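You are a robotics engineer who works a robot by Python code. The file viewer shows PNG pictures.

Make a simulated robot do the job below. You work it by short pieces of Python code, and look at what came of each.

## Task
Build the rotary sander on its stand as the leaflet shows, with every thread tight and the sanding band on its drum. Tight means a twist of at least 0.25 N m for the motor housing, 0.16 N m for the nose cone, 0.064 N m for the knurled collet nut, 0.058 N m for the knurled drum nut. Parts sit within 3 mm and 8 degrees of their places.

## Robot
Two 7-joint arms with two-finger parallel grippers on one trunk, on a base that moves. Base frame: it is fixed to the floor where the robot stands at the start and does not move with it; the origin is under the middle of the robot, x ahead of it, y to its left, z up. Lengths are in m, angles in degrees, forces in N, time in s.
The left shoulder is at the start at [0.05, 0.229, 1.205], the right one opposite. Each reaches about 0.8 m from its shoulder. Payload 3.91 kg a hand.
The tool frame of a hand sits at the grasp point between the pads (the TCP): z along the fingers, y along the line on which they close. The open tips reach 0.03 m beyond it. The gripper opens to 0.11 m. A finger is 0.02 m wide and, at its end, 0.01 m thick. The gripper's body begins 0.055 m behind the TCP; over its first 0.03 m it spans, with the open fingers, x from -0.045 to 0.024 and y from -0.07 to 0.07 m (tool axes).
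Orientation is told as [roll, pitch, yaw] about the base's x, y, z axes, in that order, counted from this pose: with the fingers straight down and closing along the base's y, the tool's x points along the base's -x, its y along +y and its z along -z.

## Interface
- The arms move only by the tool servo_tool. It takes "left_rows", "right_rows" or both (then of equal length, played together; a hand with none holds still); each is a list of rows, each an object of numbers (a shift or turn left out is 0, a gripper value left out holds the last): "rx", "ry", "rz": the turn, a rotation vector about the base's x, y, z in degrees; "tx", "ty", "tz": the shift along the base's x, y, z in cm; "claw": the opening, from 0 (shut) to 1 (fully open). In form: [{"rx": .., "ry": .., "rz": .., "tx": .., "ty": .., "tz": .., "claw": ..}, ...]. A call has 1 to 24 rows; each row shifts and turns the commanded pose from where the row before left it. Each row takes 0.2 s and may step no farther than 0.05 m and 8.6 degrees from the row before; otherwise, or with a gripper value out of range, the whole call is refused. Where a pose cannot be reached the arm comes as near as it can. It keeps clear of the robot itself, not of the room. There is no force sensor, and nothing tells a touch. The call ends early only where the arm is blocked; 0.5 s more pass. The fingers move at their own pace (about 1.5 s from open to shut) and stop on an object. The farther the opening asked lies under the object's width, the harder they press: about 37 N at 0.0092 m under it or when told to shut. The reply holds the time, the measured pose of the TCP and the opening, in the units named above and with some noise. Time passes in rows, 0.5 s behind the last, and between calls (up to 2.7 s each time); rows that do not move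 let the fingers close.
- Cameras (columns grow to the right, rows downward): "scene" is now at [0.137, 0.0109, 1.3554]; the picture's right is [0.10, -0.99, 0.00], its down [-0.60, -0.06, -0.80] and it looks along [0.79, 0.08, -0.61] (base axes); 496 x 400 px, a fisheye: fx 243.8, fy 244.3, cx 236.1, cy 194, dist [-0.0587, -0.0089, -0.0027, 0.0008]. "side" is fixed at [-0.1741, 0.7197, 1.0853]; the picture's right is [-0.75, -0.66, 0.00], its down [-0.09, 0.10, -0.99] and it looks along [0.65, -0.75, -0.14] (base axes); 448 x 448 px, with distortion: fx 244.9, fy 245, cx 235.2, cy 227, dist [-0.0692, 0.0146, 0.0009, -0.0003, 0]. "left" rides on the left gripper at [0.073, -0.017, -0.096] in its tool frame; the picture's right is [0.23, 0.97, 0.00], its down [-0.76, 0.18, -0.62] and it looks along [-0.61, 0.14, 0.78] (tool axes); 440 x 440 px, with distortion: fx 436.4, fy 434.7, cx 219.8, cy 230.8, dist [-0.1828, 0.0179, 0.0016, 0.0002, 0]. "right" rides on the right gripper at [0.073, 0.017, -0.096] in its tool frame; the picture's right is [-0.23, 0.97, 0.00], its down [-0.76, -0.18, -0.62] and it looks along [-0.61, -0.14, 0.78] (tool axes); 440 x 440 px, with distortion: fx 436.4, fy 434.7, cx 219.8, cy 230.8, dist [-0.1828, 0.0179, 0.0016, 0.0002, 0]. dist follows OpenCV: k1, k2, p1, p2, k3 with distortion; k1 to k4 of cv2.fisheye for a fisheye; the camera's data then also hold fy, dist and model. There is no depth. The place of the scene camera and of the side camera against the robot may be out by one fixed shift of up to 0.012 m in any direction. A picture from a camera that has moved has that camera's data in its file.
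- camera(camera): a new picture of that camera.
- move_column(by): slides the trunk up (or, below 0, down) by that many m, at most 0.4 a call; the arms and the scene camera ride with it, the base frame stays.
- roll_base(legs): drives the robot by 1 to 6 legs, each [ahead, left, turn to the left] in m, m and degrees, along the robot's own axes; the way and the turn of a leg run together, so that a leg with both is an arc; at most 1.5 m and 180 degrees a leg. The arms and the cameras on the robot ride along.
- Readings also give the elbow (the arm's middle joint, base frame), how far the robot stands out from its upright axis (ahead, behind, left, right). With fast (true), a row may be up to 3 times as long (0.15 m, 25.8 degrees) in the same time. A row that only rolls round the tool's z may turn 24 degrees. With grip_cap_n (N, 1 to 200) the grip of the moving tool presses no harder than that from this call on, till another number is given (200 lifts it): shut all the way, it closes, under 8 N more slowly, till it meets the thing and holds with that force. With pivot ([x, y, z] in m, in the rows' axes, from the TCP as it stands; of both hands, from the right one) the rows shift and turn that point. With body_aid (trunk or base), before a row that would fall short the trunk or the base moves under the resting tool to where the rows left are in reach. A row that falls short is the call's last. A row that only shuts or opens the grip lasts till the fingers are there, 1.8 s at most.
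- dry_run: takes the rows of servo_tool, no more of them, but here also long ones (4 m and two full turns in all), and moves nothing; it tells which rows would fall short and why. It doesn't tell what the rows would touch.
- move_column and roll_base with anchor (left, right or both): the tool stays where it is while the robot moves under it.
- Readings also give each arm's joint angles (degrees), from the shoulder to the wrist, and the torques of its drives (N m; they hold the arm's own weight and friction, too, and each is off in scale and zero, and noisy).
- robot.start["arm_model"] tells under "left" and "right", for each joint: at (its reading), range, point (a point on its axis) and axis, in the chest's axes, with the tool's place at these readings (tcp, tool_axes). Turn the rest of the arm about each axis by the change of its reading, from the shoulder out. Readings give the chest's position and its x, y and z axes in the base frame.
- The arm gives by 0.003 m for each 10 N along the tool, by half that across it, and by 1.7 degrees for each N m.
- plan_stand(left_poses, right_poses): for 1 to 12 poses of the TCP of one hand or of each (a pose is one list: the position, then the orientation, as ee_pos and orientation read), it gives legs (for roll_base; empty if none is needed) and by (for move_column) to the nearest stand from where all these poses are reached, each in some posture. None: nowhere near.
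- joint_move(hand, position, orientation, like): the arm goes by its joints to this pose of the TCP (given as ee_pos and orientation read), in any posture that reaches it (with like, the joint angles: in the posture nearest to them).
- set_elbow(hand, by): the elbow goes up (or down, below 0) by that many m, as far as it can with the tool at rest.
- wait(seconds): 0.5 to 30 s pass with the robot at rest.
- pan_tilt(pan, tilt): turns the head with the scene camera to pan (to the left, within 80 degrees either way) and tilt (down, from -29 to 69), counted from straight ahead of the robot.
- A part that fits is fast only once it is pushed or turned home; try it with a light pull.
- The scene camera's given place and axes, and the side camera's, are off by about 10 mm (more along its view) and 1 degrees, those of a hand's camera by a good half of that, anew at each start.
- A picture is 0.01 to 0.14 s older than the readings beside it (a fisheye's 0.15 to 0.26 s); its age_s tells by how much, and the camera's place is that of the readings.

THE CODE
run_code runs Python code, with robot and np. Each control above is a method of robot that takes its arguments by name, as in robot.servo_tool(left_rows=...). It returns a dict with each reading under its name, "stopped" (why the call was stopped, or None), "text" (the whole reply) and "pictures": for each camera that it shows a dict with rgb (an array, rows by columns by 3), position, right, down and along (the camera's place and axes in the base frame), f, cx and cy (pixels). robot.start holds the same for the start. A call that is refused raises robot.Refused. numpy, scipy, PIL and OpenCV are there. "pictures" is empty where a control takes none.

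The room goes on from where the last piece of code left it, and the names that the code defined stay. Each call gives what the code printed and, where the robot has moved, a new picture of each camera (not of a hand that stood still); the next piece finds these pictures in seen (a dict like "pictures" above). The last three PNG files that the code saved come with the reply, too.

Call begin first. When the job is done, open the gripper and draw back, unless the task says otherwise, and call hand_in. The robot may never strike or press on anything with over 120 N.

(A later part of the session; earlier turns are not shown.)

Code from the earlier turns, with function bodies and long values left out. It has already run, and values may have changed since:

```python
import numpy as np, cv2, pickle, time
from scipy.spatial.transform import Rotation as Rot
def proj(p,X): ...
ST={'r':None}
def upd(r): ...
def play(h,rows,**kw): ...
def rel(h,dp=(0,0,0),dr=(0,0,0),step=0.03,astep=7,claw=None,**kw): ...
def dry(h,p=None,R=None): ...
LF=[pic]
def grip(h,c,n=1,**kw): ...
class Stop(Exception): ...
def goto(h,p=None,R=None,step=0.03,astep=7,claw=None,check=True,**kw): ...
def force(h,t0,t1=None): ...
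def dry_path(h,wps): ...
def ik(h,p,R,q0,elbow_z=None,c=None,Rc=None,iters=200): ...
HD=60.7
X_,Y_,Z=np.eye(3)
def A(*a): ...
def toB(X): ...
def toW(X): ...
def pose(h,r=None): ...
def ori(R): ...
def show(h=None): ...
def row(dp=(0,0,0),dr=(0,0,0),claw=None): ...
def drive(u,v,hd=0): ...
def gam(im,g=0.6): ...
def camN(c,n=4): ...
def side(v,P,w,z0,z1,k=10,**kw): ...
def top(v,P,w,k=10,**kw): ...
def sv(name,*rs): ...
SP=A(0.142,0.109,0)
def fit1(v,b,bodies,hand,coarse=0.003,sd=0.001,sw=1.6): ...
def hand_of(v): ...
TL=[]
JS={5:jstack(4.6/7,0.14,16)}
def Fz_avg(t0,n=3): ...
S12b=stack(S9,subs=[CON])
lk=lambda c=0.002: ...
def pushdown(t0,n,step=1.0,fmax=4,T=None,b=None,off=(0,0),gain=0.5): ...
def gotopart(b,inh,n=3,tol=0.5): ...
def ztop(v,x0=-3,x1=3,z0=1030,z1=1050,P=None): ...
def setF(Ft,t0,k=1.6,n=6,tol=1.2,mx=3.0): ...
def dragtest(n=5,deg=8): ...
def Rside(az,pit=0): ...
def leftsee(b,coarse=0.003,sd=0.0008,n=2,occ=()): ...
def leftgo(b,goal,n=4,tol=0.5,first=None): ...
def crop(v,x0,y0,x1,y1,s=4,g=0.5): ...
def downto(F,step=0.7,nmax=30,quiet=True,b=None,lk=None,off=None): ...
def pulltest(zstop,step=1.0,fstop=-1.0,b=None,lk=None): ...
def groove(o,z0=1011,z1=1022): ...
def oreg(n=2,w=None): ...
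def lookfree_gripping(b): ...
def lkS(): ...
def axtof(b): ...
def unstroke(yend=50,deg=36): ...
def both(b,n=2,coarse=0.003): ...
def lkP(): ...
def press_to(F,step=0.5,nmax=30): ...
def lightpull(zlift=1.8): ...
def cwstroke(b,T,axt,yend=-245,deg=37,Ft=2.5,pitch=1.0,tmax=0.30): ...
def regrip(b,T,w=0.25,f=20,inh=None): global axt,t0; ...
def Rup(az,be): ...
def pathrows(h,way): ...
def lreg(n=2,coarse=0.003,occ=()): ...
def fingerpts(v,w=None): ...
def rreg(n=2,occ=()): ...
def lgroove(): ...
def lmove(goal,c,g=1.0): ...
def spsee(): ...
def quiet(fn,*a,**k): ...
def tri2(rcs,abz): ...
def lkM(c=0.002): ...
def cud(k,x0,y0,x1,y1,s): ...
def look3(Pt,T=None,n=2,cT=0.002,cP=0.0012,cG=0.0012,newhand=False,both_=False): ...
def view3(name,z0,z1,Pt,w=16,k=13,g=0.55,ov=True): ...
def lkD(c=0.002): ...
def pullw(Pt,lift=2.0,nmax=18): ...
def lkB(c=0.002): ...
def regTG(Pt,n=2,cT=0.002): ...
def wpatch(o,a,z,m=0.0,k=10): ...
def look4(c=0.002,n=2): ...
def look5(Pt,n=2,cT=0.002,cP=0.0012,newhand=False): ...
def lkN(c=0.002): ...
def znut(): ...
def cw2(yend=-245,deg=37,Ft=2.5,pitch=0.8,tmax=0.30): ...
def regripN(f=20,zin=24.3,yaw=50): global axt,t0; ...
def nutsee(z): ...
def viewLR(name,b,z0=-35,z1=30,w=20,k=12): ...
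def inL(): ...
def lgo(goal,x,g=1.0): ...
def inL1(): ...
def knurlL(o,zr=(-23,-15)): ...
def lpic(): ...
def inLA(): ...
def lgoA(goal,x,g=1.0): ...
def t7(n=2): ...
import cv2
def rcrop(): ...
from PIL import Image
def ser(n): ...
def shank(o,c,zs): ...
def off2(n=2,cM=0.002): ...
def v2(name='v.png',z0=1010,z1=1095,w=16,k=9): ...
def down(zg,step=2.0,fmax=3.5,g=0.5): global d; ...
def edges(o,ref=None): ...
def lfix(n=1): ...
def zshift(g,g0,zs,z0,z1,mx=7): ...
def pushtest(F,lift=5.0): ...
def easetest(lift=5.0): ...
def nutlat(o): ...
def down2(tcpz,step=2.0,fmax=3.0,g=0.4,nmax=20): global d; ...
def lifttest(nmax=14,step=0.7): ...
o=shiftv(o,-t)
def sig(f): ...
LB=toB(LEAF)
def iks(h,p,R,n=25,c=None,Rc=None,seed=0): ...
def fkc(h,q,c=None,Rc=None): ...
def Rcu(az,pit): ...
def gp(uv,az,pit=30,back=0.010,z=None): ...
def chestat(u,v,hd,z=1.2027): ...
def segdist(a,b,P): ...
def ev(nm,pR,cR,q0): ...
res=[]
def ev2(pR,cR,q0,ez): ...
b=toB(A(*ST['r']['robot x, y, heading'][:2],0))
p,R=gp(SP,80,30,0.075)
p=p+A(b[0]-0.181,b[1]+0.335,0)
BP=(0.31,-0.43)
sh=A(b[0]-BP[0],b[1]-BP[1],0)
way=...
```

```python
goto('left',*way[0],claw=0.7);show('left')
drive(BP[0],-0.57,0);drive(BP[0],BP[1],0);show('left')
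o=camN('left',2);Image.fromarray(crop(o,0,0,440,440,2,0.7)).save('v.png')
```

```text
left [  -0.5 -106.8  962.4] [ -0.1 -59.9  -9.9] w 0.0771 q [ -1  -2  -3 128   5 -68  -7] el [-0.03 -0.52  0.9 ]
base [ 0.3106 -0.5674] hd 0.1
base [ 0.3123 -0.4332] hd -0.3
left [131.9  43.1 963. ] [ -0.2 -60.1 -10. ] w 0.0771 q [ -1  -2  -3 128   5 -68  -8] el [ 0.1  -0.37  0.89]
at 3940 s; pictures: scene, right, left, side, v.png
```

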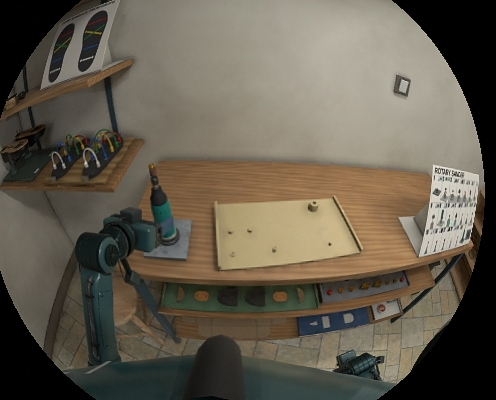

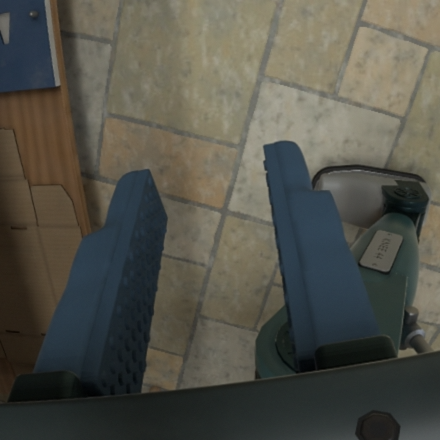

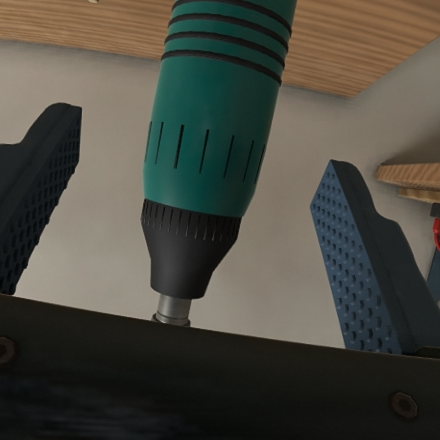

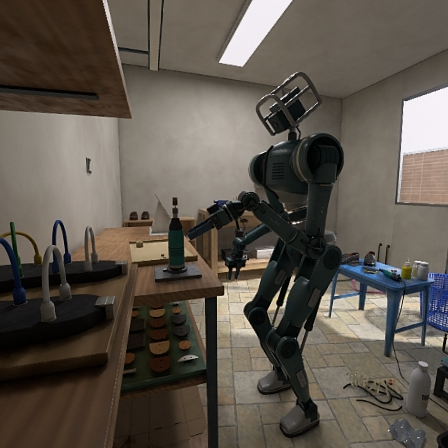

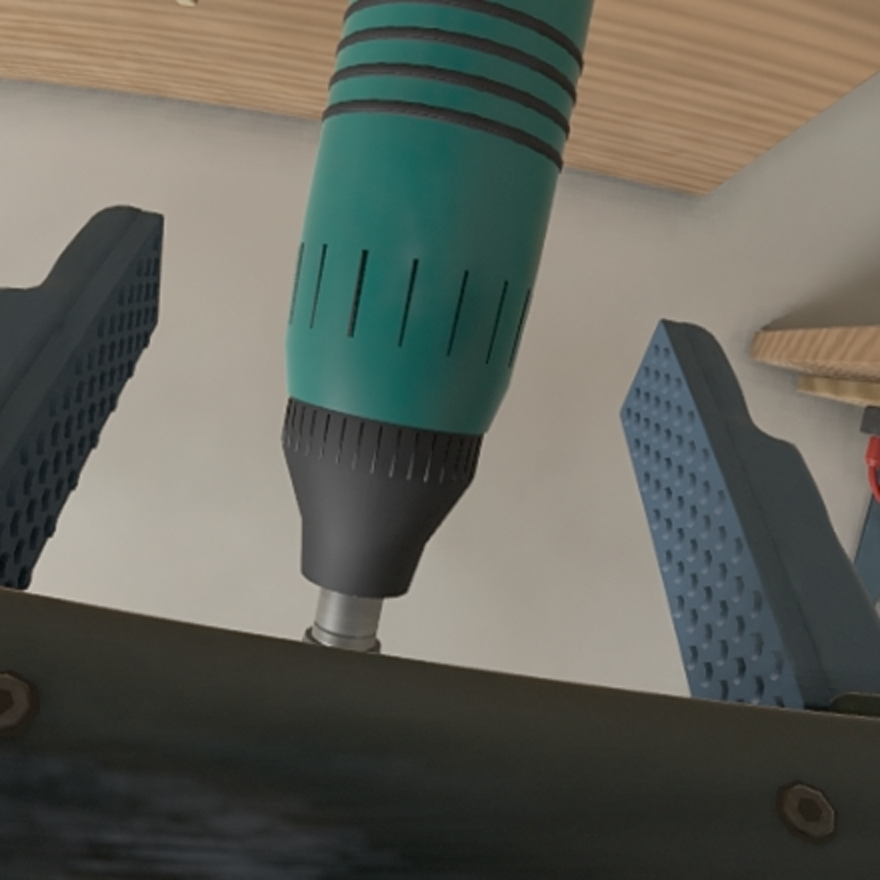

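```python
o=lpic();t,rms,q,H=fit1(o,S12b,[S12b],hand_of(o),coarse=0.004,sd=0.0005);print(np.round(t*1000,1),q)
ims=[side(o,SP,45,870,1030,5)]
goto('left',*gp(SP,80,30,0.04),step=0.012);play('left',[row()]*2)
o=lpic();ims.append(side(o,SP,45,870,1030,5));sv('v.png',*ims);show('left')
print(S12b.circs,S12b.sils)
```

```text
[-1.4  1.4  0.3] 0.5357127214069513
left [134.6  76.7 944.2] [ -0.2 -60.1 -10. ] w 0.0771 q [  3  -2  -3 120   6 -63  -8] el [ 0.1  -0.35  0.89]
[[ 33.16 841.64]] [[ 33.2 835.  840. ]]
at 3942 s; pictures: scene, left, side, v.png
```

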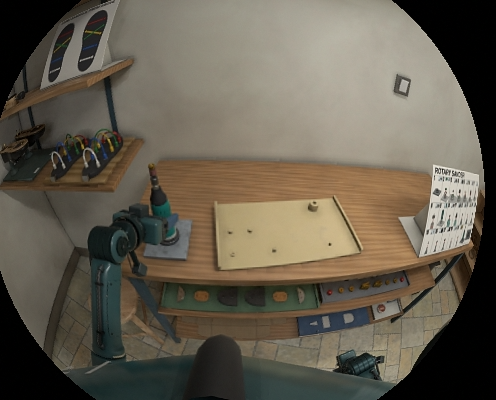

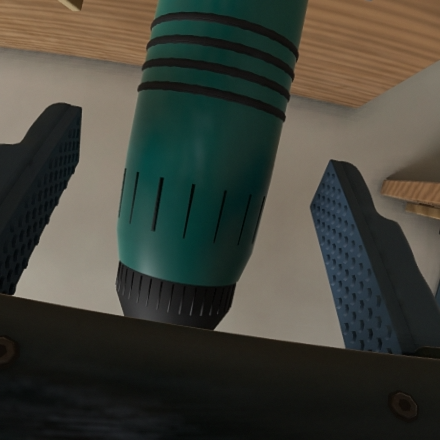

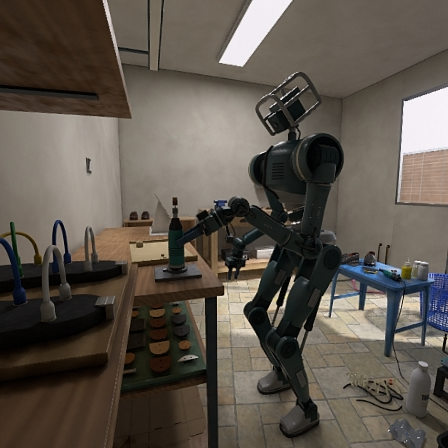

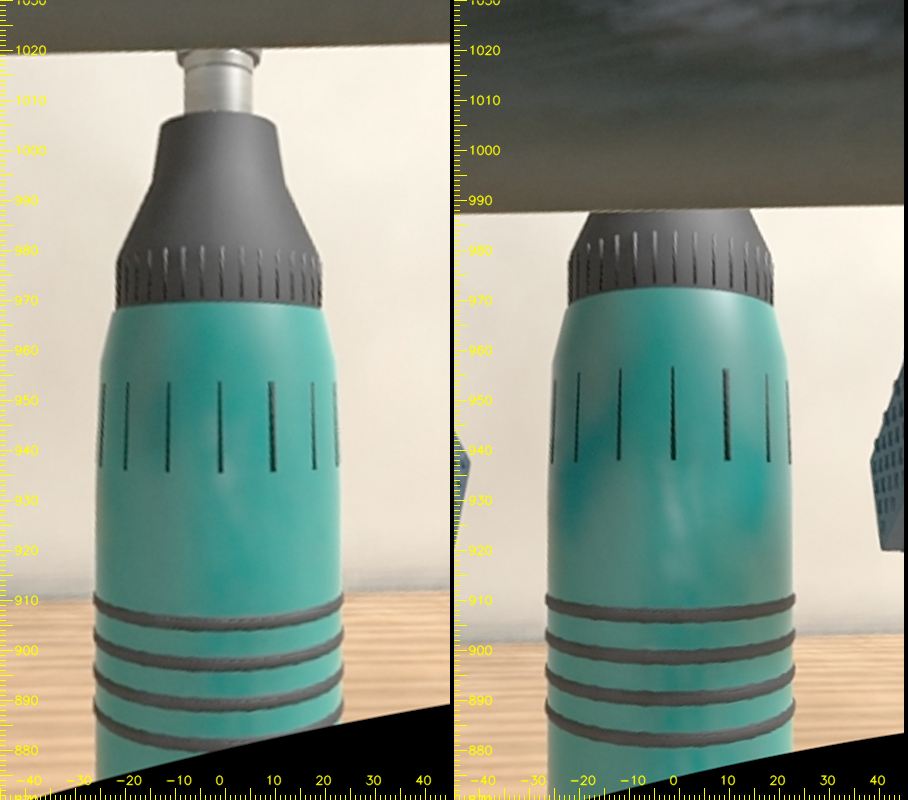

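```python
SPc=SP+A(-0.0013,0.0002,0)
goto('left',*gp(SPc,80,30,0.012),step=0.01);play('left',[row()]*3);show('left')
def tL(n=3): return np.mean([np.array(play('left',[row()])['left_joint torques']) for _ in range(n)],0)
tl0=tL(4)
def FL(n=2): return np.round(force('left',tl0,tL(n))[:3],1)
grip('left',0.5,2);grip('left',0.0,6,grip_cap_n=8);print(ST['r']['left_gripper_width'],FL())
grip('left',0.0,4,grip_cap_n=200);print(ST['r']['left_gripper_width'],FL())
G0=camN('left',2)
def slip():
    o=camN('left',1);a=cv2.cvtColor(np.asarray(G0['rgb']).astype(np.uint8),cv2.COLOR_RGB2GRAY).astype(np.float32);b_=cv2.cvtColor(np.asarray(o['rgb']).astype(np.uint8),cv2.COLOR_RGB2GRAY).astype(np.float32)
    a=cv2.GaussianBlur(a,(0,0),1)-cv2.GaussianBlur(a,(0,0),6);b_=cv2.GaussianBlur(b_,(0,0),1)-cv2.GaussianBlur(b_,(0,0),6)
    m=cv2.matchTemplate(b_[20:330,130:300],a[60:290,155:275],cv2.TM_CCOEFF_NORMED);_,mx,_,loc=cv2.minMaxLoc(m);return loc[0]-25,loc[1]-40,round(mx,2)
z00=pose('left')[0][2]
for i in range(10):
    rel('left',Z*0.002);play('left',[row()]*2);print(i,FL(1),round((pose('left')[0][2]-z00)*1000,1),slip())
show('left')
```

```text
left [139.5  99.3 930.2] [  0.4 -60.1 -10.2] w 0.0771 q [  6  -3  -4 114   4 -60  -8] el [ 0.1  -0.33  0.9 ]
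0.0473 [ 1.3 -0.6 -0.3]
0.0464 [ 3.2 -0.4 -0.6]
0 [0.5 1.  3.5] 0.0 (0, 0, 1.0)
1 [2.6 3.6 9.5] 0.0 (0, 0, 1.0)
2 [ 3.   4.5 16.2] 0.0 (0, 0, 0.99)
3 [ 2.6  7.3 19.2] 0.3 (0, -1, 0.99)
4 [ 2.9  7.3 20.7] 1.0 (0, -1, 0.99)
5 [-0.   7.9 26.1] 3.7 (0, -1, 0.99)
6 [ 0.1  7.3 26.2] 6.1 (0, -1, 0.99)
7 [ 0.7  6.9 26.4] 7.4 (0, -1, 0.99)
8 [ 0.4  7.6 26.5] 10.0 (0, -1, 0.99)
9 [ 0.2  8.5 26.8] 11.2 (0, -1, 0.99)
left [139.5 100.3 941.5] [  0.3 -58.9 -10.1] w 0.0464 q [  7  -3  -4 115   4 -64  -7] el [ 0.1  -0.33  0.9 ]
at 3963 s; pictures: scene, left, side
```

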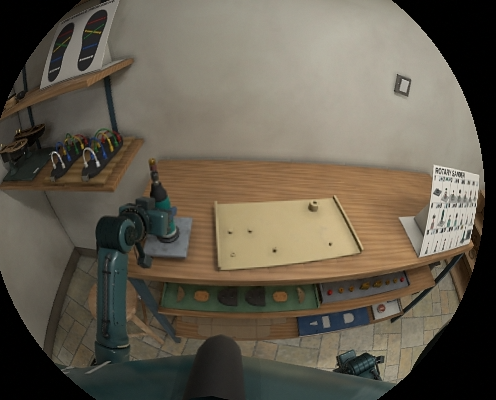

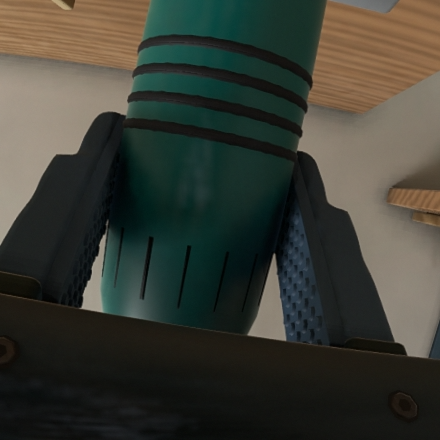

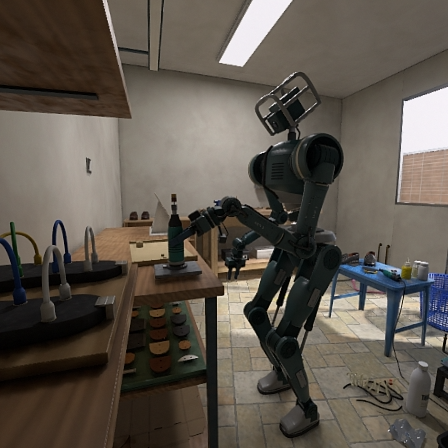

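```python
play('left',[row()]*20);print(slip())
def smooth(dp,dyaw=0,vmax=0.008,amax=2.0):
    dp=np.asarray(dp,float);n=int(min(24,max(4,np.ceil(1.6*np.linalg.norm(dp)/vmax),np.ceil(1.6*abs(dyaw)/amax))))
    w=np.sin(np.pi*(np.arange(n)+0.5)/n);w/=w.sum();return [row(dp*x,(0,0,dyaw*x)) for x in w]
def armclr():
    p,R,pts=fkc('left',ST['r']['left_joint angles']);return np.round([segdist(pts[1],pts[3],LB),segdist(pts[3],pts[5],LB),segdist(pts[5],p,LB)],3)
def axis_uv():
    p,R=pose('left');return np.round((p+R[:,2]*0.012)*1000,1)
def carry(dp,dyaw=0):
    rows=smooth(dp,dyaw);t=robot.dry_run(left_rows=rows)['text']
    if 'every row' not in t: raise Stop(t)
    r=play('left',rows)
    if r['stopped']: raise Stop(r['stopped'])
    s=slip();print('axis',axis_uv(),'slip',s,'F',FL(1),'leaf',armclr());show('left')
    if abs(s[1])>12: raise Stop('slip')
carry(A(0.012,0.09,0));carry(A(0.012,0.09,0))
```

```text
(0, -1, 0.99)
axis [153.7 197.9 943. ] slip (0, -1, 0.98) F [ 0.5 18.1 31.2] leaf [0.855 0.799 0.775]
left [152.  187.7 949.7] [  0.5 -59.  -10.2] w 0.0464 q [ 22  -4  -4  96   3 -59  -6] el [ 0.1  -0.25  0.92]
axis [166.2 287.6 944.1] slip (0, -1, 0.96) F [ 2.  32.  32.2] leaf [0.839 0.784 0.776]
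left [164.4 277.5 949.9] [  0.4 -59.  -10.2] w 0.0464 q [ 39  -5  -3  69   4 -49  -6] el [ 0.11 -0.18  0.97]
at 3978 s; pictures: scene, left, side
```

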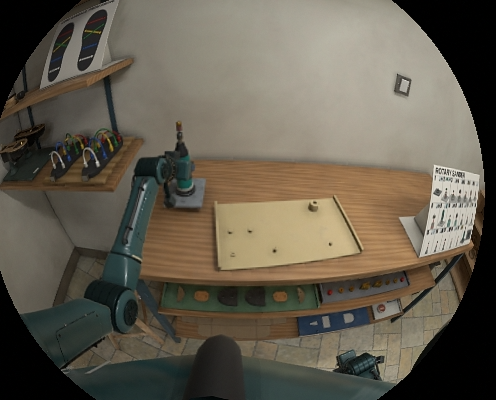

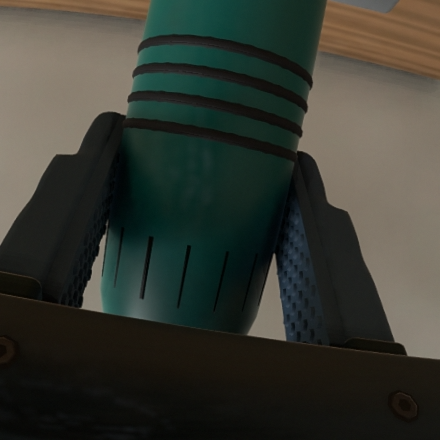

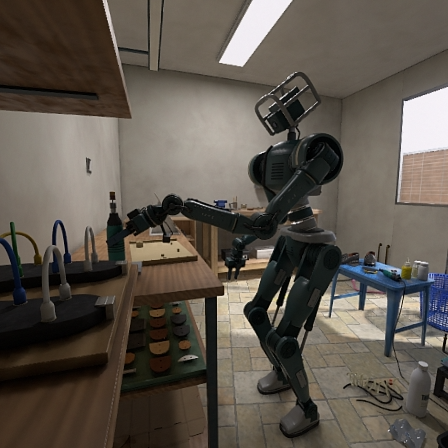

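```python
carry(A(0,0.015,-0.005))
drive(0.312,-0.342,0);print('axis',axis_uv(),slip());show('left')
s=camN('scene',3)
r_=top(s,A(0.70,0.25,0.826),720,1) if False else None
def benchmap(s,u0=-0.1,u1=1.5,v0=-0.1,v1=0.62,z=0.826,k=900):
    us=np.arange(u0,u1,1/k);vs=np.arange(v1,v0,-1/k);U_,V_2=np.meshgrid(us,vs);X_2=np.stack([U_,V_2,np.full_like(U_,z)],-1).reshape(-1,3)
    px=proj(s,X_2).reshape(len(vs),len(us),2).astype(np.float32);im=cv2.remap(gam(np.asarray(s['rgb']),0.8),px[...,0],px[...,1],cv2.INTER_CUBIC)
    for u in np.arange(np.ceil(u0*10)/10,u1,0.1):
        x=int((u-u0)*k);cv2.line(im,(x,0),(x,im.shape[0]),(255,255,0),1);cv2.putText(im,f'{u:.1f}',(x+2,12),0,0.4,(255,255,0),1)
    for v in np.arange(np.ceil(v0*10)/10,v1,0.1):
        y=int((v1-v)*k);cv2.line(im,(0,y),(im.shape[1],y),(255,255,0),1);cv2.putText(im,f'{v:.1f}',(2,y-2),0,0.4,(255,255,0),1)
    return im
Image.fromarray(benchmap(s)).save('v.png')
```

```text
axis [166.6 303.4 940.8] slip (0, -1, 0.96) F [ 1.7 34.1 33.1] leaf [0.838 0.782 0.776]
left [165.  293.5 947. ] [  0.4 -59.  -10.2] w 0.0464 q [ 42  -5  -3  63   4 -46  -6] el [ 0.11 -0.16  0.99]
base [ 0.3125 -0.3484] hd 0.0
axis [168.4 392.  940.5] (0, -1, 0.96)
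left [166.6 381.9 946.7] [  0.4 -59.  -10.2] w 0.0464 q [ 42  -5  -3  63   4 -46  -6] el [ 0.11 -0.07  0.98]
at 3986 s; pictures: scene, right, left, side, v.png
```

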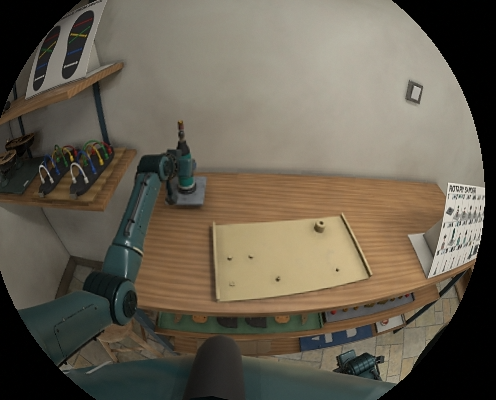

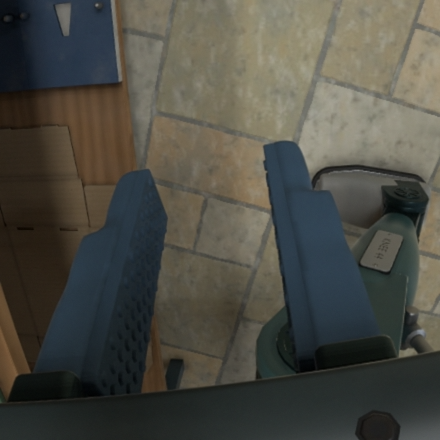

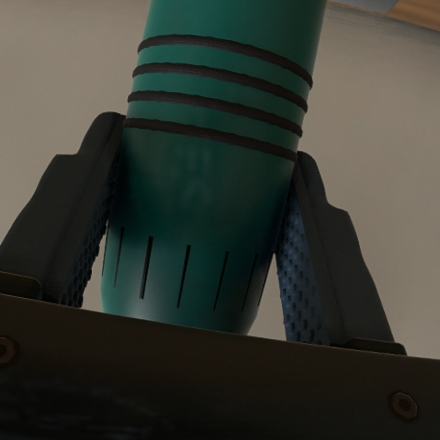

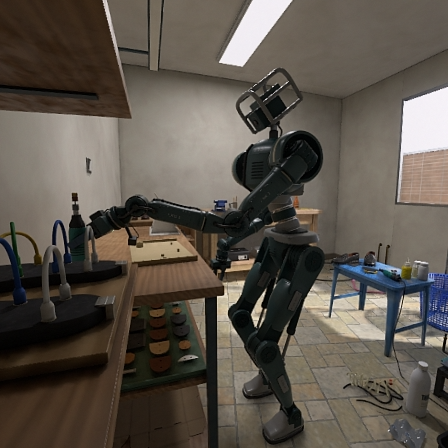

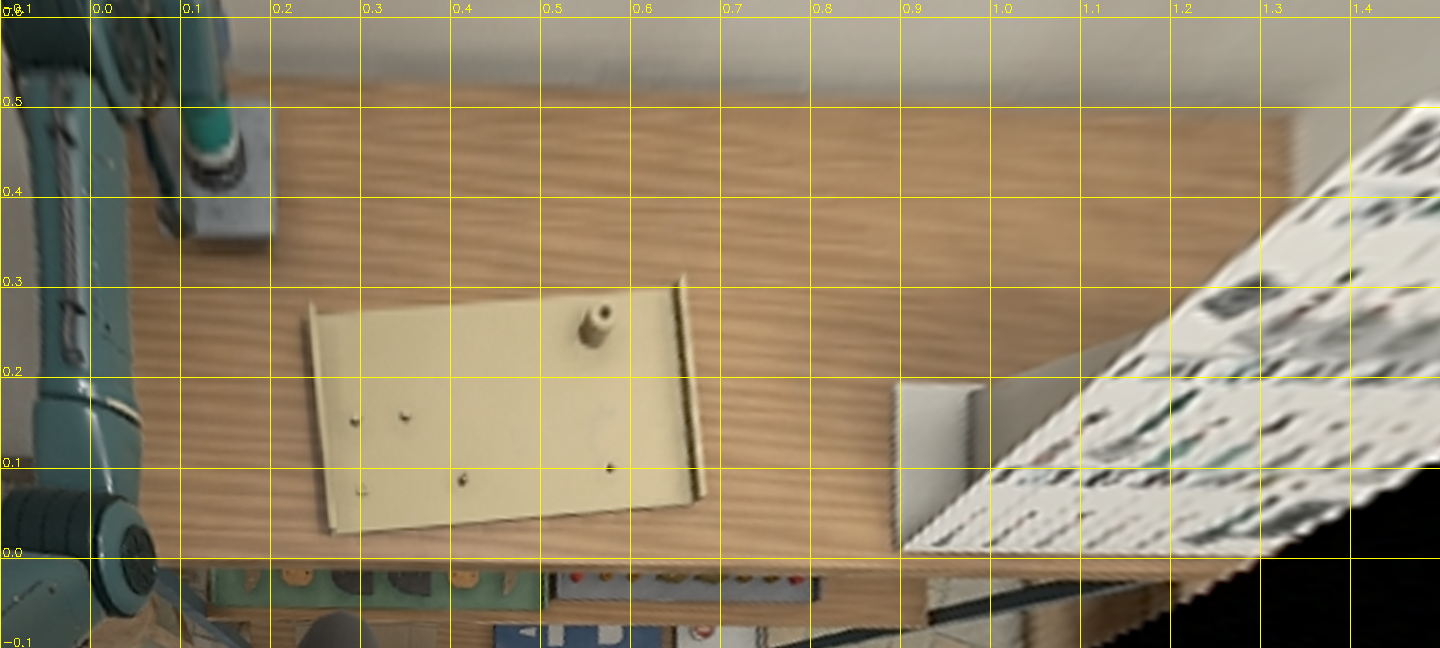

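```python
carry(A(0,0.007,0))
for ub in(0.48,0.66,0.86):
    drive(ub,-0.348,0);s_=slip();print('axis',axis_uv(),s_,armclr())
    if abs(s_[1])>12 or ST['r']['stopped']: break
show();s=camN('scene',3);Image.fromarray(benchmap(s)).save('v.png')
```

```text
axis [168.8 396.4 933. ] slip (0, -1, 0.95) F [ 2.9 37.6 31.7] leaf [0.82  0.787 0.787]
left [167.2 386.1 939.5] [  0.3 -58.2 -10.1] w 0.0464 q [ 43  -5  -3  60   4 -46  -6] el [ 0.11 -0.07  0.99]
base [ 0.4827 -0.3456] hd -0.4
axis [337.8 395.2 933.9] (0, -1, 0.95) [0.653 0.619 0.619]
base [ 0.6644 -0.3447] hd 0.0
axis [516.8 392.1 928.4] (0, -2, 0.95) [0.48  0.441 0.443]
base [ 0.856  -0.3495] hd 0.2
axis [708.  386.7 926.1] (1, -5, 0.87) [0.301 0.249 0.257]
left [706.3 376.7 932.6] [ -0.  -57.3  -9.7] w 0.0464 q [ 42  -5  -3  60   4 -46  -6] el [ 0.65 -0.08  0.99]
right [1200.2 -170.9  616.3] [-3.9 13.2 99.6] w 0.0334 q [-35  19  -2 100   0 -60 -87] el [ 1.18 -0.45  0.95]
at 4015 s; pictures: scene, right, left, side, v.png
```

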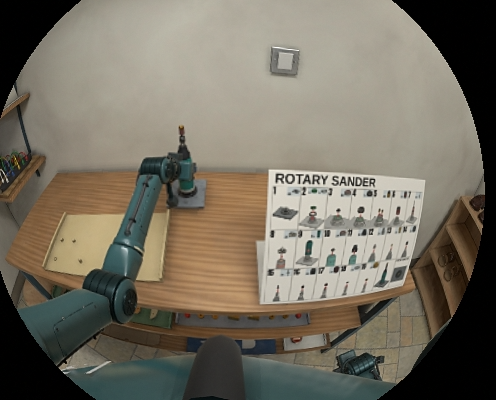

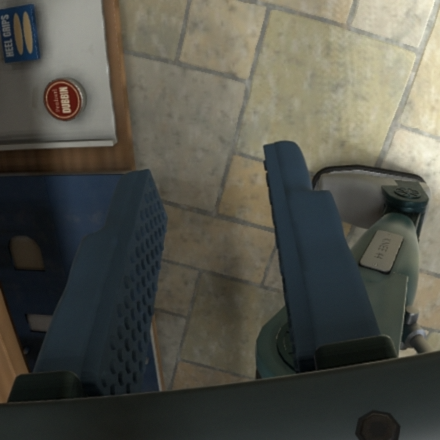

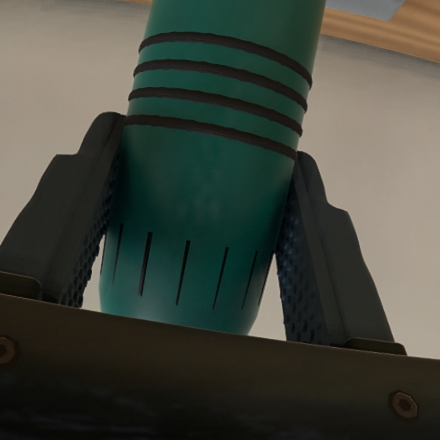

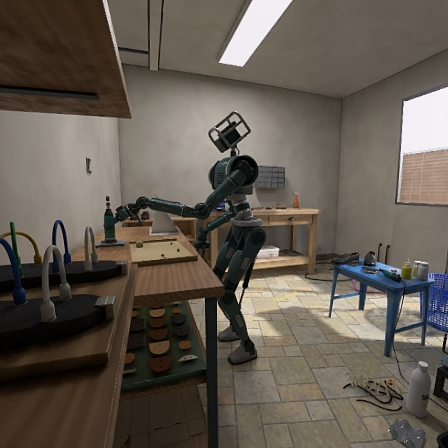

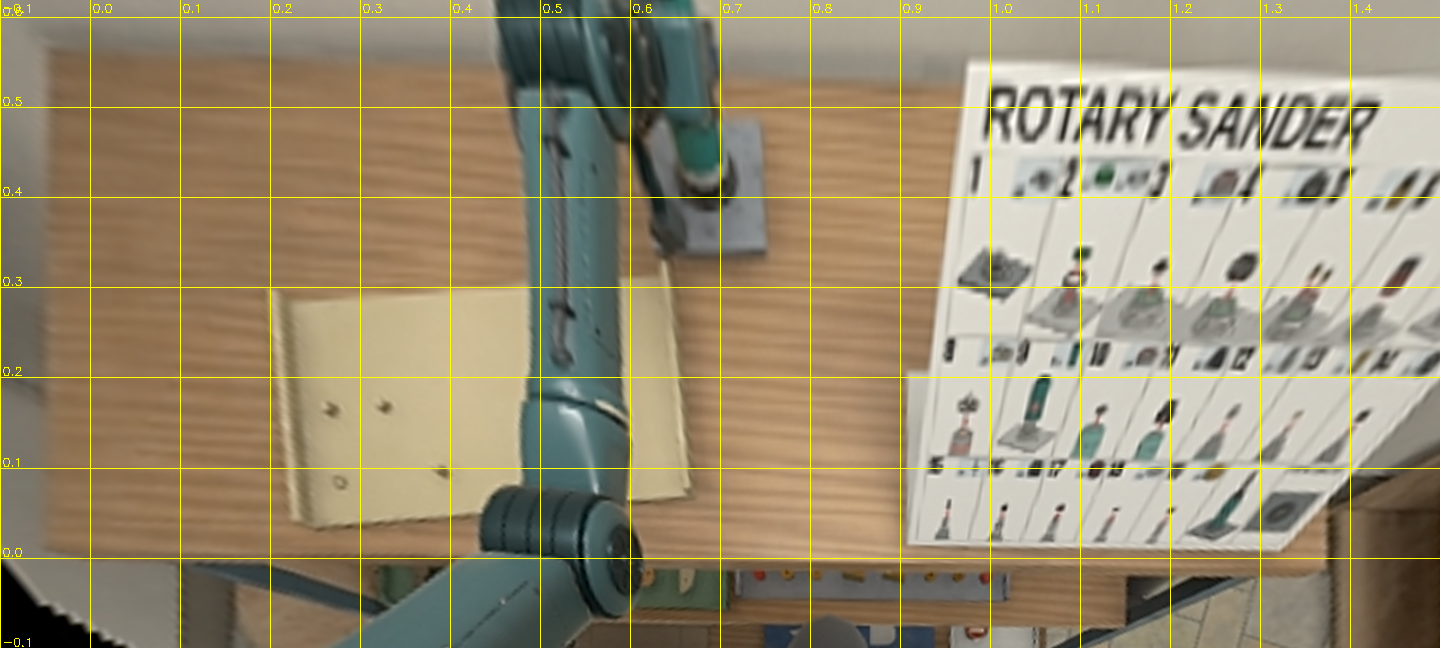

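```python
print(ST['r']['left_joint torques'],ST['r']['chest position'])
for i in range(5):
    rel('left',Z*0.004);play('left',[row()]*2);print(np.round(pose('left')[0]*1000,1),ori(pose('left')[1]),slip(),ST['r']['left_joint torques'])
    if pose('left')[0][2]>0.941: break
```

```text
[33.98, -2.55, -0.48, 13.23, 0.57, 3.32, -0.07] [0.8674, -0.4772, 1.2039]
[706.3 376.9 931.4] [ -0.2 -57.3  -9.4] (1, -5, 0.87) [35.84, -0.92, 0.26, 14.16, 0.32, 3.57, -0.13]
[706.  375.8 933.8] [  0.1 -56.7  -9.8] (1, -5, 0.87) [38.79, -1.34, 0.42, 15.18, 0.33, 4.08, -0.03]
[705.6 375.5 936.4] [  0.1 -56.7  -9.8] (1, -5, 0.87) [38.68, -1.22, 0.47, 15.47, 0.34, 4.07, -0.02]
[707.5 375.7 941.7] [  0.1 -56.7  -9.8] (1, -5, 0.86) [38.89, -1.6, 0.46, 15.25, 0.32, 4.07, -0.01]
at 4019 s; pictures: scene, left, side
```

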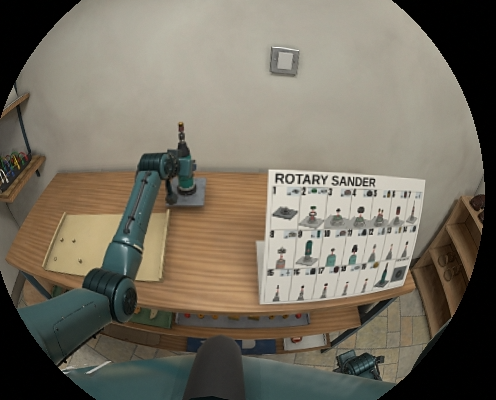

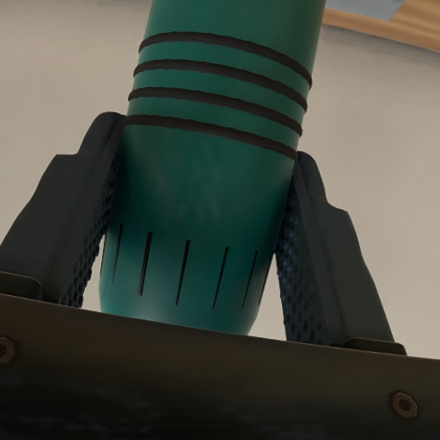

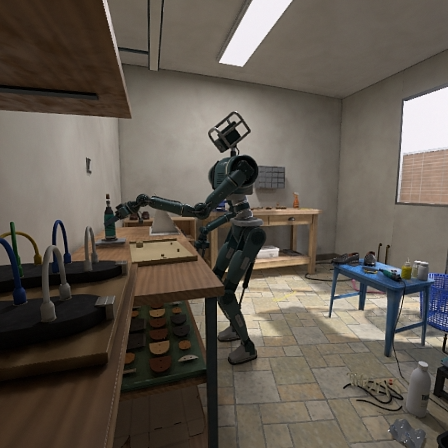

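```python
p,R=pose('left');dr=np.degrees(Rot.from_matrix(Rside(80,30.8)@R.T).as_rotvec());print(dr)
play('left',[row((0,0,0.0005),dr/4)]*4);show('left')
carry(A(0.05,0.006,0))
def setdown(nmax=18):
    T0=tL(2);out=[]
    for i in range(nmax):
        rel('left',-Z*0.002);play('left',[row()]);f=force('left',T0,tL(1))[2];out.append((round(float(-f),1),round(float(pose('left')[0][2]*1000),1)))
        if -f>21: break
    print(out,slip())
setdown();show('left')
```

```text
[ 2.4537 -0.4821 -0.2847]
left [706.7 376.5 943.5] [  0.1 -58.9  -9.8] w 0.0464 q [ 42  -5  -3  63   4 -46  -6] el [ 0.65 -0.08  0.99]
axis [756.4 392.1 936.5] slip (1, -5, 0.85) F [ 4.8 35.6 31.6] leaf [0.278 0.206 0.213]
left [755.3 381.9 943.2] [ -0.4 -58.9  -9.4] w 0.0464 q [ 44 -10  -5  58  -3 -44  -1] el [ 0.68 -0.07  1.  ]
[(-0.1, 940.9), (-0.1, 941.2), (-0.3, 937.8), (-0.2, 936.8), (-0.3, 934.4), (-0.2, 933.3), (4.0, 933.2), (5.8, 933.2), (7.5, 932.2), (10.1, 932.3), (11.2, 931.9), (14.3, 931.8), (14.6, 931.8), (19.7, 931.7), (22.8, 931.7)] (-1, -1, 0.91)
left [756.7 385.6 931.7] [  0.1 -60.9  -9.9] w 0.0466 q [ 44 -10  -5  54  -3 -38  -1] el [ 0.68 -0.08  1.  ]
at 4040 s; pictures: scene, left, side
```

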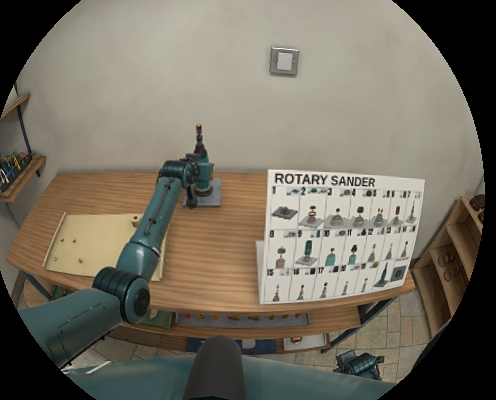

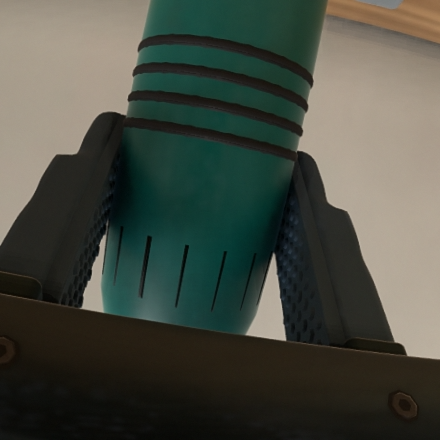

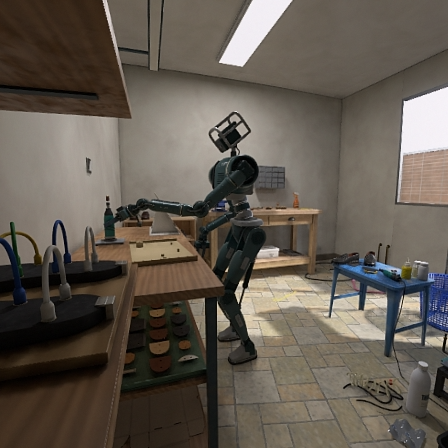

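```python
grip('left',0.72,3);show('left')
SA2=axis_uv()/1000;print(SA2)
p,R=pose('left');goto('left',p-R[:,2]*0.075,Rside(80,30),step=0.012);play('left',[row()]*2)
o=lpic();sv('a.png',side(o,A(SA2[0],SA2[1],0),45,870,1040,5))
upd(robot.pan_tilt(pan=-30,tilt=38));s=camN('scene',8)
Image.fromarray(cv2.resize(gam(np.asarray(s['rgb'])[90:310,130:370],1.0),None,fx=5,fy=5,interpolation=cv2.INTER_LANCZOS4)).save('v.png')
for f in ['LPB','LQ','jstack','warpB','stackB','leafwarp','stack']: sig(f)
print({k:(type(v),len(v)) for k,v in dict(LF=LF,JS=JS,TL=TL).items()},list(JS.keys()))
```

```text
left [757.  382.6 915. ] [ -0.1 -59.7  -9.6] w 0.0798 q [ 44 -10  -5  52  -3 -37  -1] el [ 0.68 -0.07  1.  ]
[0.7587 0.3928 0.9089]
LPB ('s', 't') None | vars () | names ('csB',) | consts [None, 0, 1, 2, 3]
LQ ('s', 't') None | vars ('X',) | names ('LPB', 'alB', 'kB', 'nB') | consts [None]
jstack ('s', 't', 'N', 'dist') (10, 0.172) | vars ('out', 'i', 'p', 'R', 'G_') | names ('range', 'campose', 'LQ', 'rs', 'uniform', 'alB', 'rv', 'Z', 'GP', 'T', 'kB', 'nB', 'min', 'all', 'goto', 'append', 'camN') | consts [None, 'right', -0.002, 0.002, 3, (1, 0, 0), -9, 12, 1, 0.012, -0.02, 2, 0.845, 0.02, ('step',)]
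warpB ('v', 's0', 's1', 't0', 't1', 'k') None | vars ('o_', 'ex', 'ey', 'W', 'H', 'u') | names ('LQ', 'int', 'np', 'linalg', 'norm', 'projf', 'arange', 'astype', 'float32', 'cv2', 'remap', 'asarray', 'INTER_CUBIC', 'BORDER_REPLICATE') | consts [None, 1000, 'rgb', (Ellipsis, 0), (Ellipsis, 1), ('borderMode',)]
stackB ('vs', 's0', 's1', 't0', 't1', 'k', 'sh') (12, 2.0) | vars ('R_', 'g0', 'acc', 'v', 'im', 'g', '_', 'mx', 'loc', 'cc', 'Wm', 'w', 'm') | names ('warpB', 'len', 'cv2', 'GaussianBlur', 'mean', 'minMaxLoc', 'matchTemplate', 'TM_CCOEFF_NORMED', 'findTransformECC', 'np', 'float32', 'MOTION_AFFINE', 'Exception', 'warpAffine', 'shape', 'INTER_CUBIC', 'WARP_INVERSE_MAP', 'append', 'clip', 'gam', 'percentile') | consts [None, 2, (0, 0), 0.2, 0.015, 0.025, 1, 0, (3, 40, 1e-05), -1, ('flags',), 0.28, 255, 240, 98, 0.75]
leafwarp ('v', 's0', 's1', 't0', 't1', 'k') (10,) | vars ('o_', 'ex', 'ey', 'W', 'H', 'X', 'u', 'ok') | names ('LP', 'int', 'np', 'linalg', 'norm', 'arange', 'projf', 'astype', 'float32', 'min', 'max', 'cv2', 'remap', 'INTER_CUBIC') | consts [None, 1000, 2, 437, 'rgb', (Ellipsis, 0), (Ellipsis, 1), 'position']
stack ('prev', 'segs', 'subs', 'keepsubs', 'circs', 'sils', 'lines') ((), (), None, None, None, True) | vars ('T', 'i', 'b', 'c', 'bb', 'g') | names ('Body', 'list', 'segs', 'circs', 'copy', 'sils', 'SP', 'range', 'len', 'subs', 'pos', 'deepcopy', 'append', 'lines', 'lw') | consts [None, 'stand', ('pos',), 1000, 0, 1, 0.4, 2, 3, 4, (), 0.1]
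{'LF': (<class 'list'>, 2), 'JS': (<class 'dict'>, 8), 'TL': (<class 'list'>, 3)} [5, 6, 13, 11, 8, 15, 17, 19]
at 4046 s; pictures: scene, left, side, a.png, v.png
```

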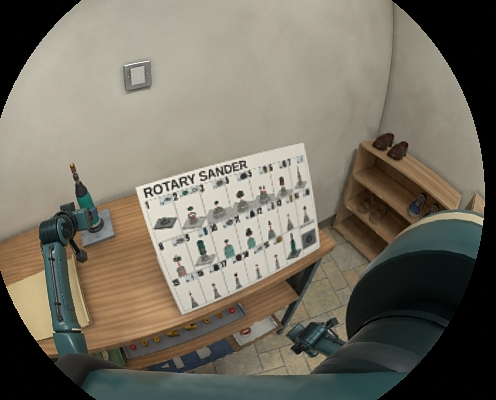

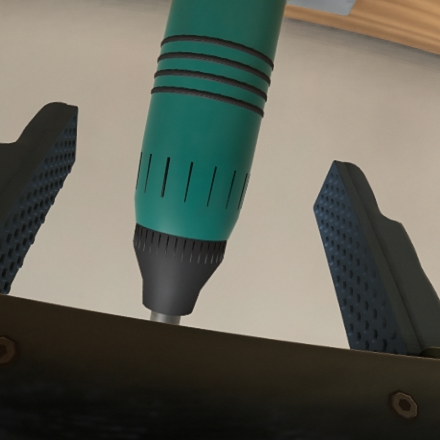

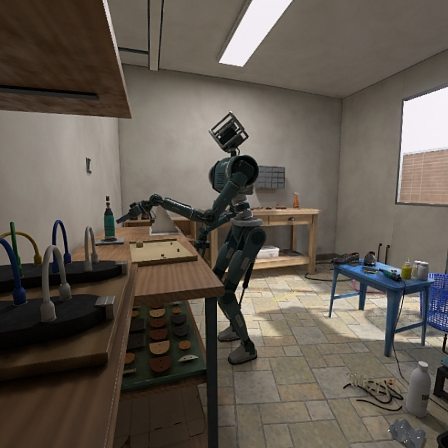

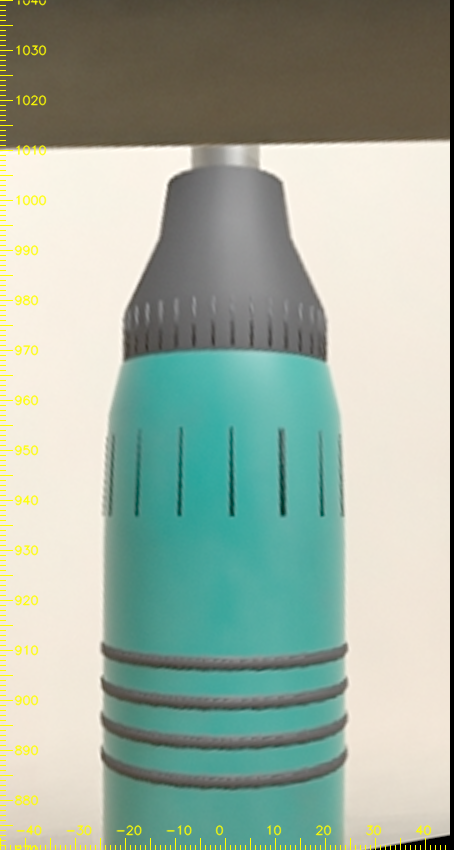

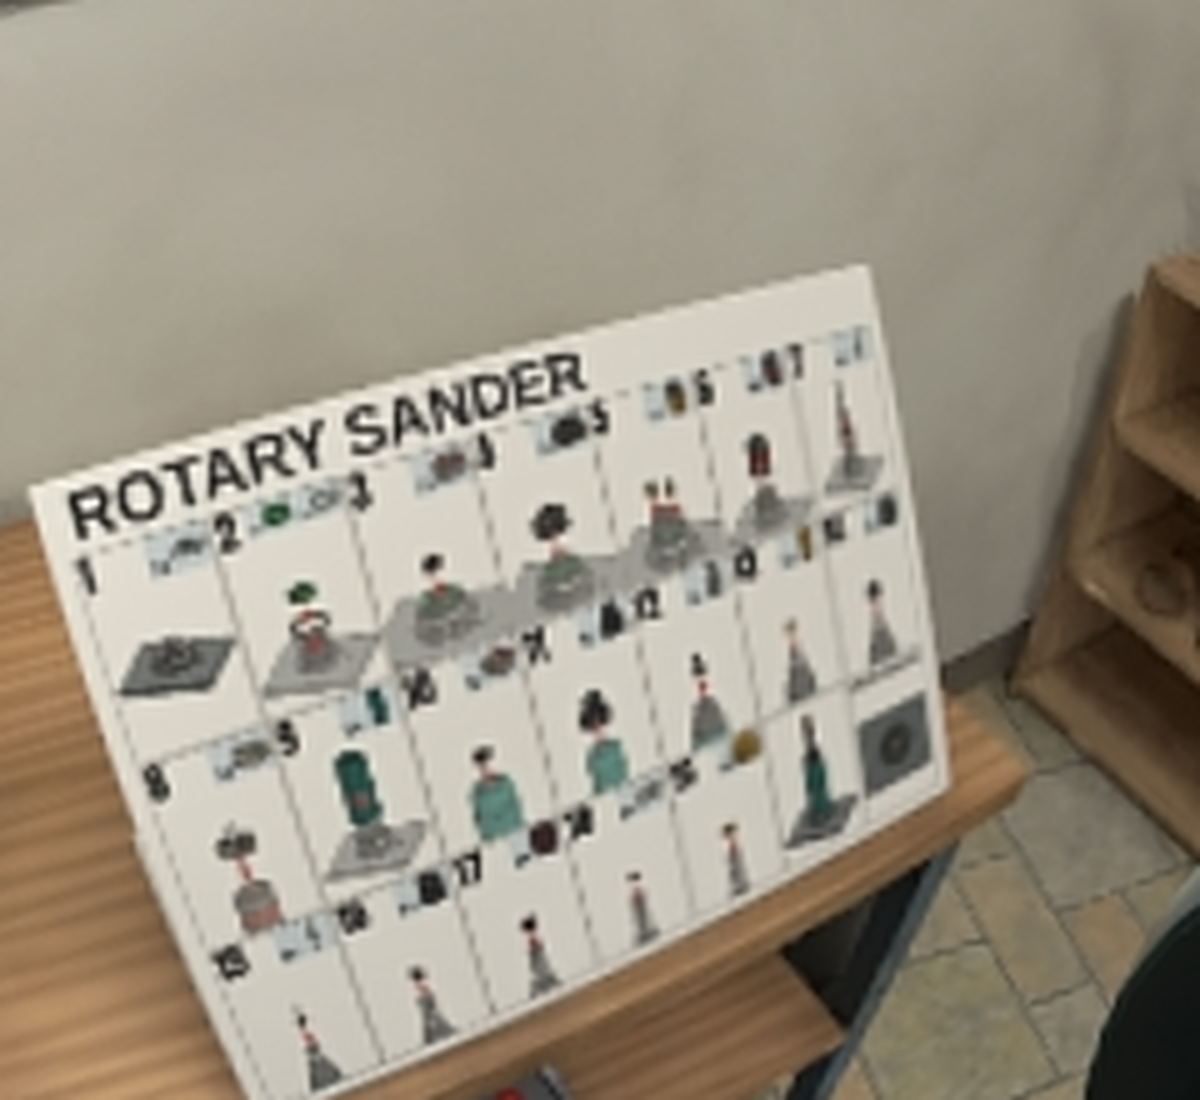

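```python
upd(robot.pan_tilt(pan=20,tilt=40))
p,R=pose('left');goto('left',p-R[:,2]*0.02,R,step=0.012)
def adrive(u,v,hd,anchor='left'):
    x,y,h=ST['r']['robot x, y, heading'];d=toW(A(u,v,0))[:2]-A(x,y);c_,s_=np.cos(np.radians(h)),np.sin(np.radians(h));dh=hd+HD-h
    legs=[]
    if np.linalg.norm(d)>0.004: legs.append([float(c_*d[0]+s_*d[1]),float(-s_*d[0]+c_*d[1]),0.0])
    if abs(dh)>1: legs.append([0.0,0.0,float(dh)])
    kw=dict(anchor=anchor) if anchor else {}
    r=upd(robot.roll_base(legs=legs,**kw));x,y,h=ST['r']['robot x, y, heading'];print('base',np.round(toB(A(x,y,0))[:2],3),round(h-HD,1),ST['r']['stands out'],armclr());show('left')
adrive(0.80,-0.35,0)
adrive(0.80,-0.35,-25)
```

```text
base [ 0.799 -0.348] 0.1 [0.692, 0.295, 0.295, 0.421] [0.32  0.206 0.205]
left [743.4 303.  961.5] [  0.1 -60.2 -10.3] w 0.0798 q [ 30 -15 -10  82 -10 -54   2] el [ 0.65 -0.14  0.95]
base [ 0.8   -0.353] -24.2 [0.61, 0.295, 0.382, 0.421] [0.306 0.213 0.213]
left [736.2 300.9 961.4] [  0.  -60.3  -9.7] w 0.0798 q [ 15   1  10 108  -6 -63   3] el [ 0.64 -0.12  0.91]
at 4054 s; pictures: scene, right, left, side
```

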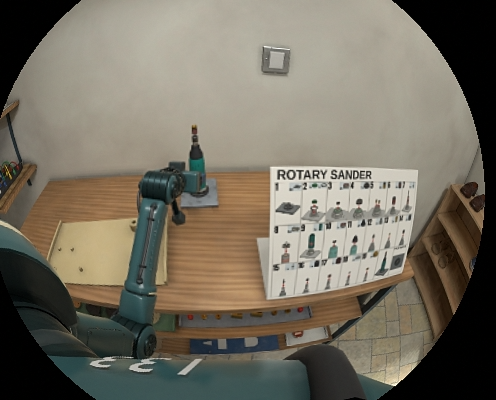

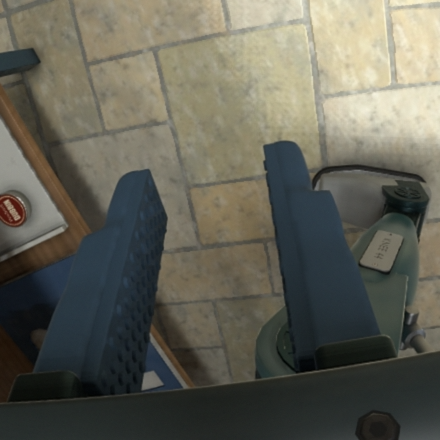

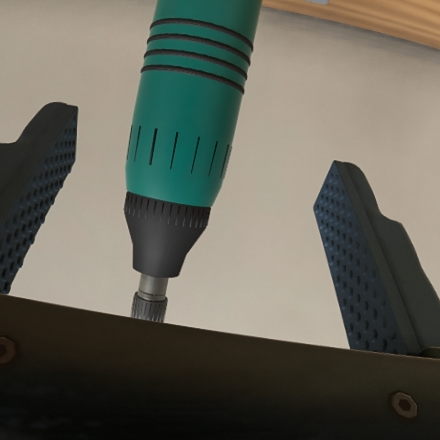

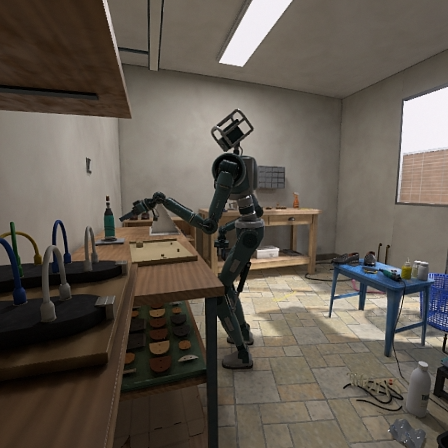

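```python
r=upd(robot.set_elbow(hand='left',by=0.16));print(r['stopped'],r['text'][:200]);show('left')
if toB(ST['r']['left_elbow'])[2]>1.0:
    adrive(0.80,-0.35,-48)
```

```text
None t: 4056.5
left_ee_pos: [1.0812, 0.1474, 0.9615]
left_orientation: [-0.1, -60.4, 51.0]
left_gripper_width: 0.0798
left_joint angles: [39.8, 56.2, -54.4, 107.9, 6.9, -62.2, 73.2]
left_joint torques: [12
left [736.  301.1 961.5] [ -0.1 -60.4  -9.7] w 0.0798 q [ 40  56 -54 108   7 -62  73] el [0.44 0.01 1.07]
base [ 0.802 -0.35 ] -48.6 [0.443, 0.295, 0.6, 0.421] [0.386 0.214 0.213]
left [736.3 301.5 961.9] [ -0.3 -60.2  -9.9] w 0.0798 q [ 19 100 -58 124   0 -58 117] el [0.48 0.08 1.24]
at 4061 s; pictures: scene, right, side
```

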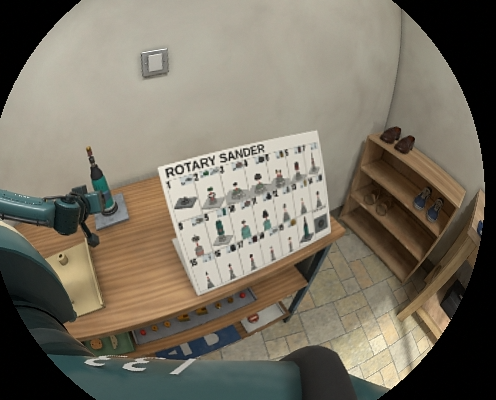

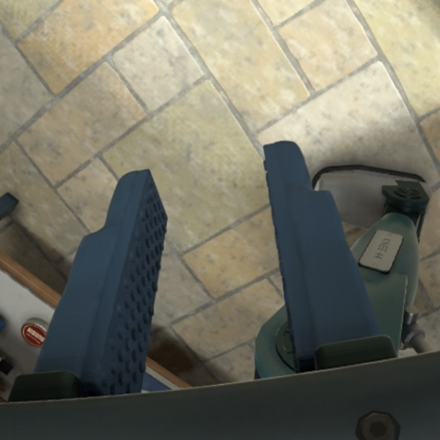

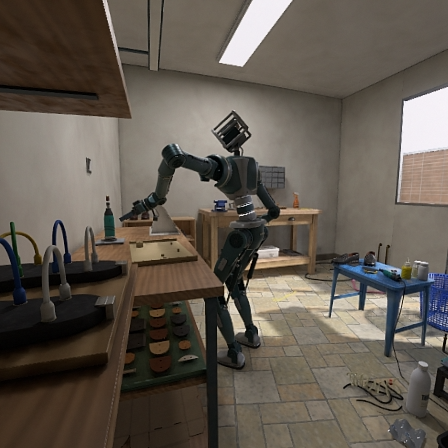

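```python
r=upd(robot.set_elbow(hand='left',by=-0.15));show('left')
adrive(0.82,-0.342,-56)
SA2=A(0.7587,0.3928,0)
way=[gp(SA2,80,30,0.012),gp((0.85,0.39),62,30,0.012,z=0.936),gp((0.95,0.39),44,30,0.012,z=0.936),gp((1.05,0.385),27,30,0.012,z=0.936),gp((1.16,0.38),12,30,0.012,z=0.936)]
print(dry_path('left',way))
```

```text
left [736.4 301.4 961.8] [ -0.2 -60.2 -10.1] w 0.0798 q [ 120  107 -146  124    3  -58   92] el [0.44 0.04 1.15]
base [ 0.815 -0.34 ] -55.5 [0.354, 0.295, 0.634, 0.421] [0.346 0.216 0.215]
left [735.5 302.1 962. ] [ -0.3 -60.1  -9.9] w 0.0798 q [ 110  127 -133  128    2  -52   83] el [ 0.45 -0.    1.13]
every row is in reach
at 4066 s; pictures: scene, right, side
```

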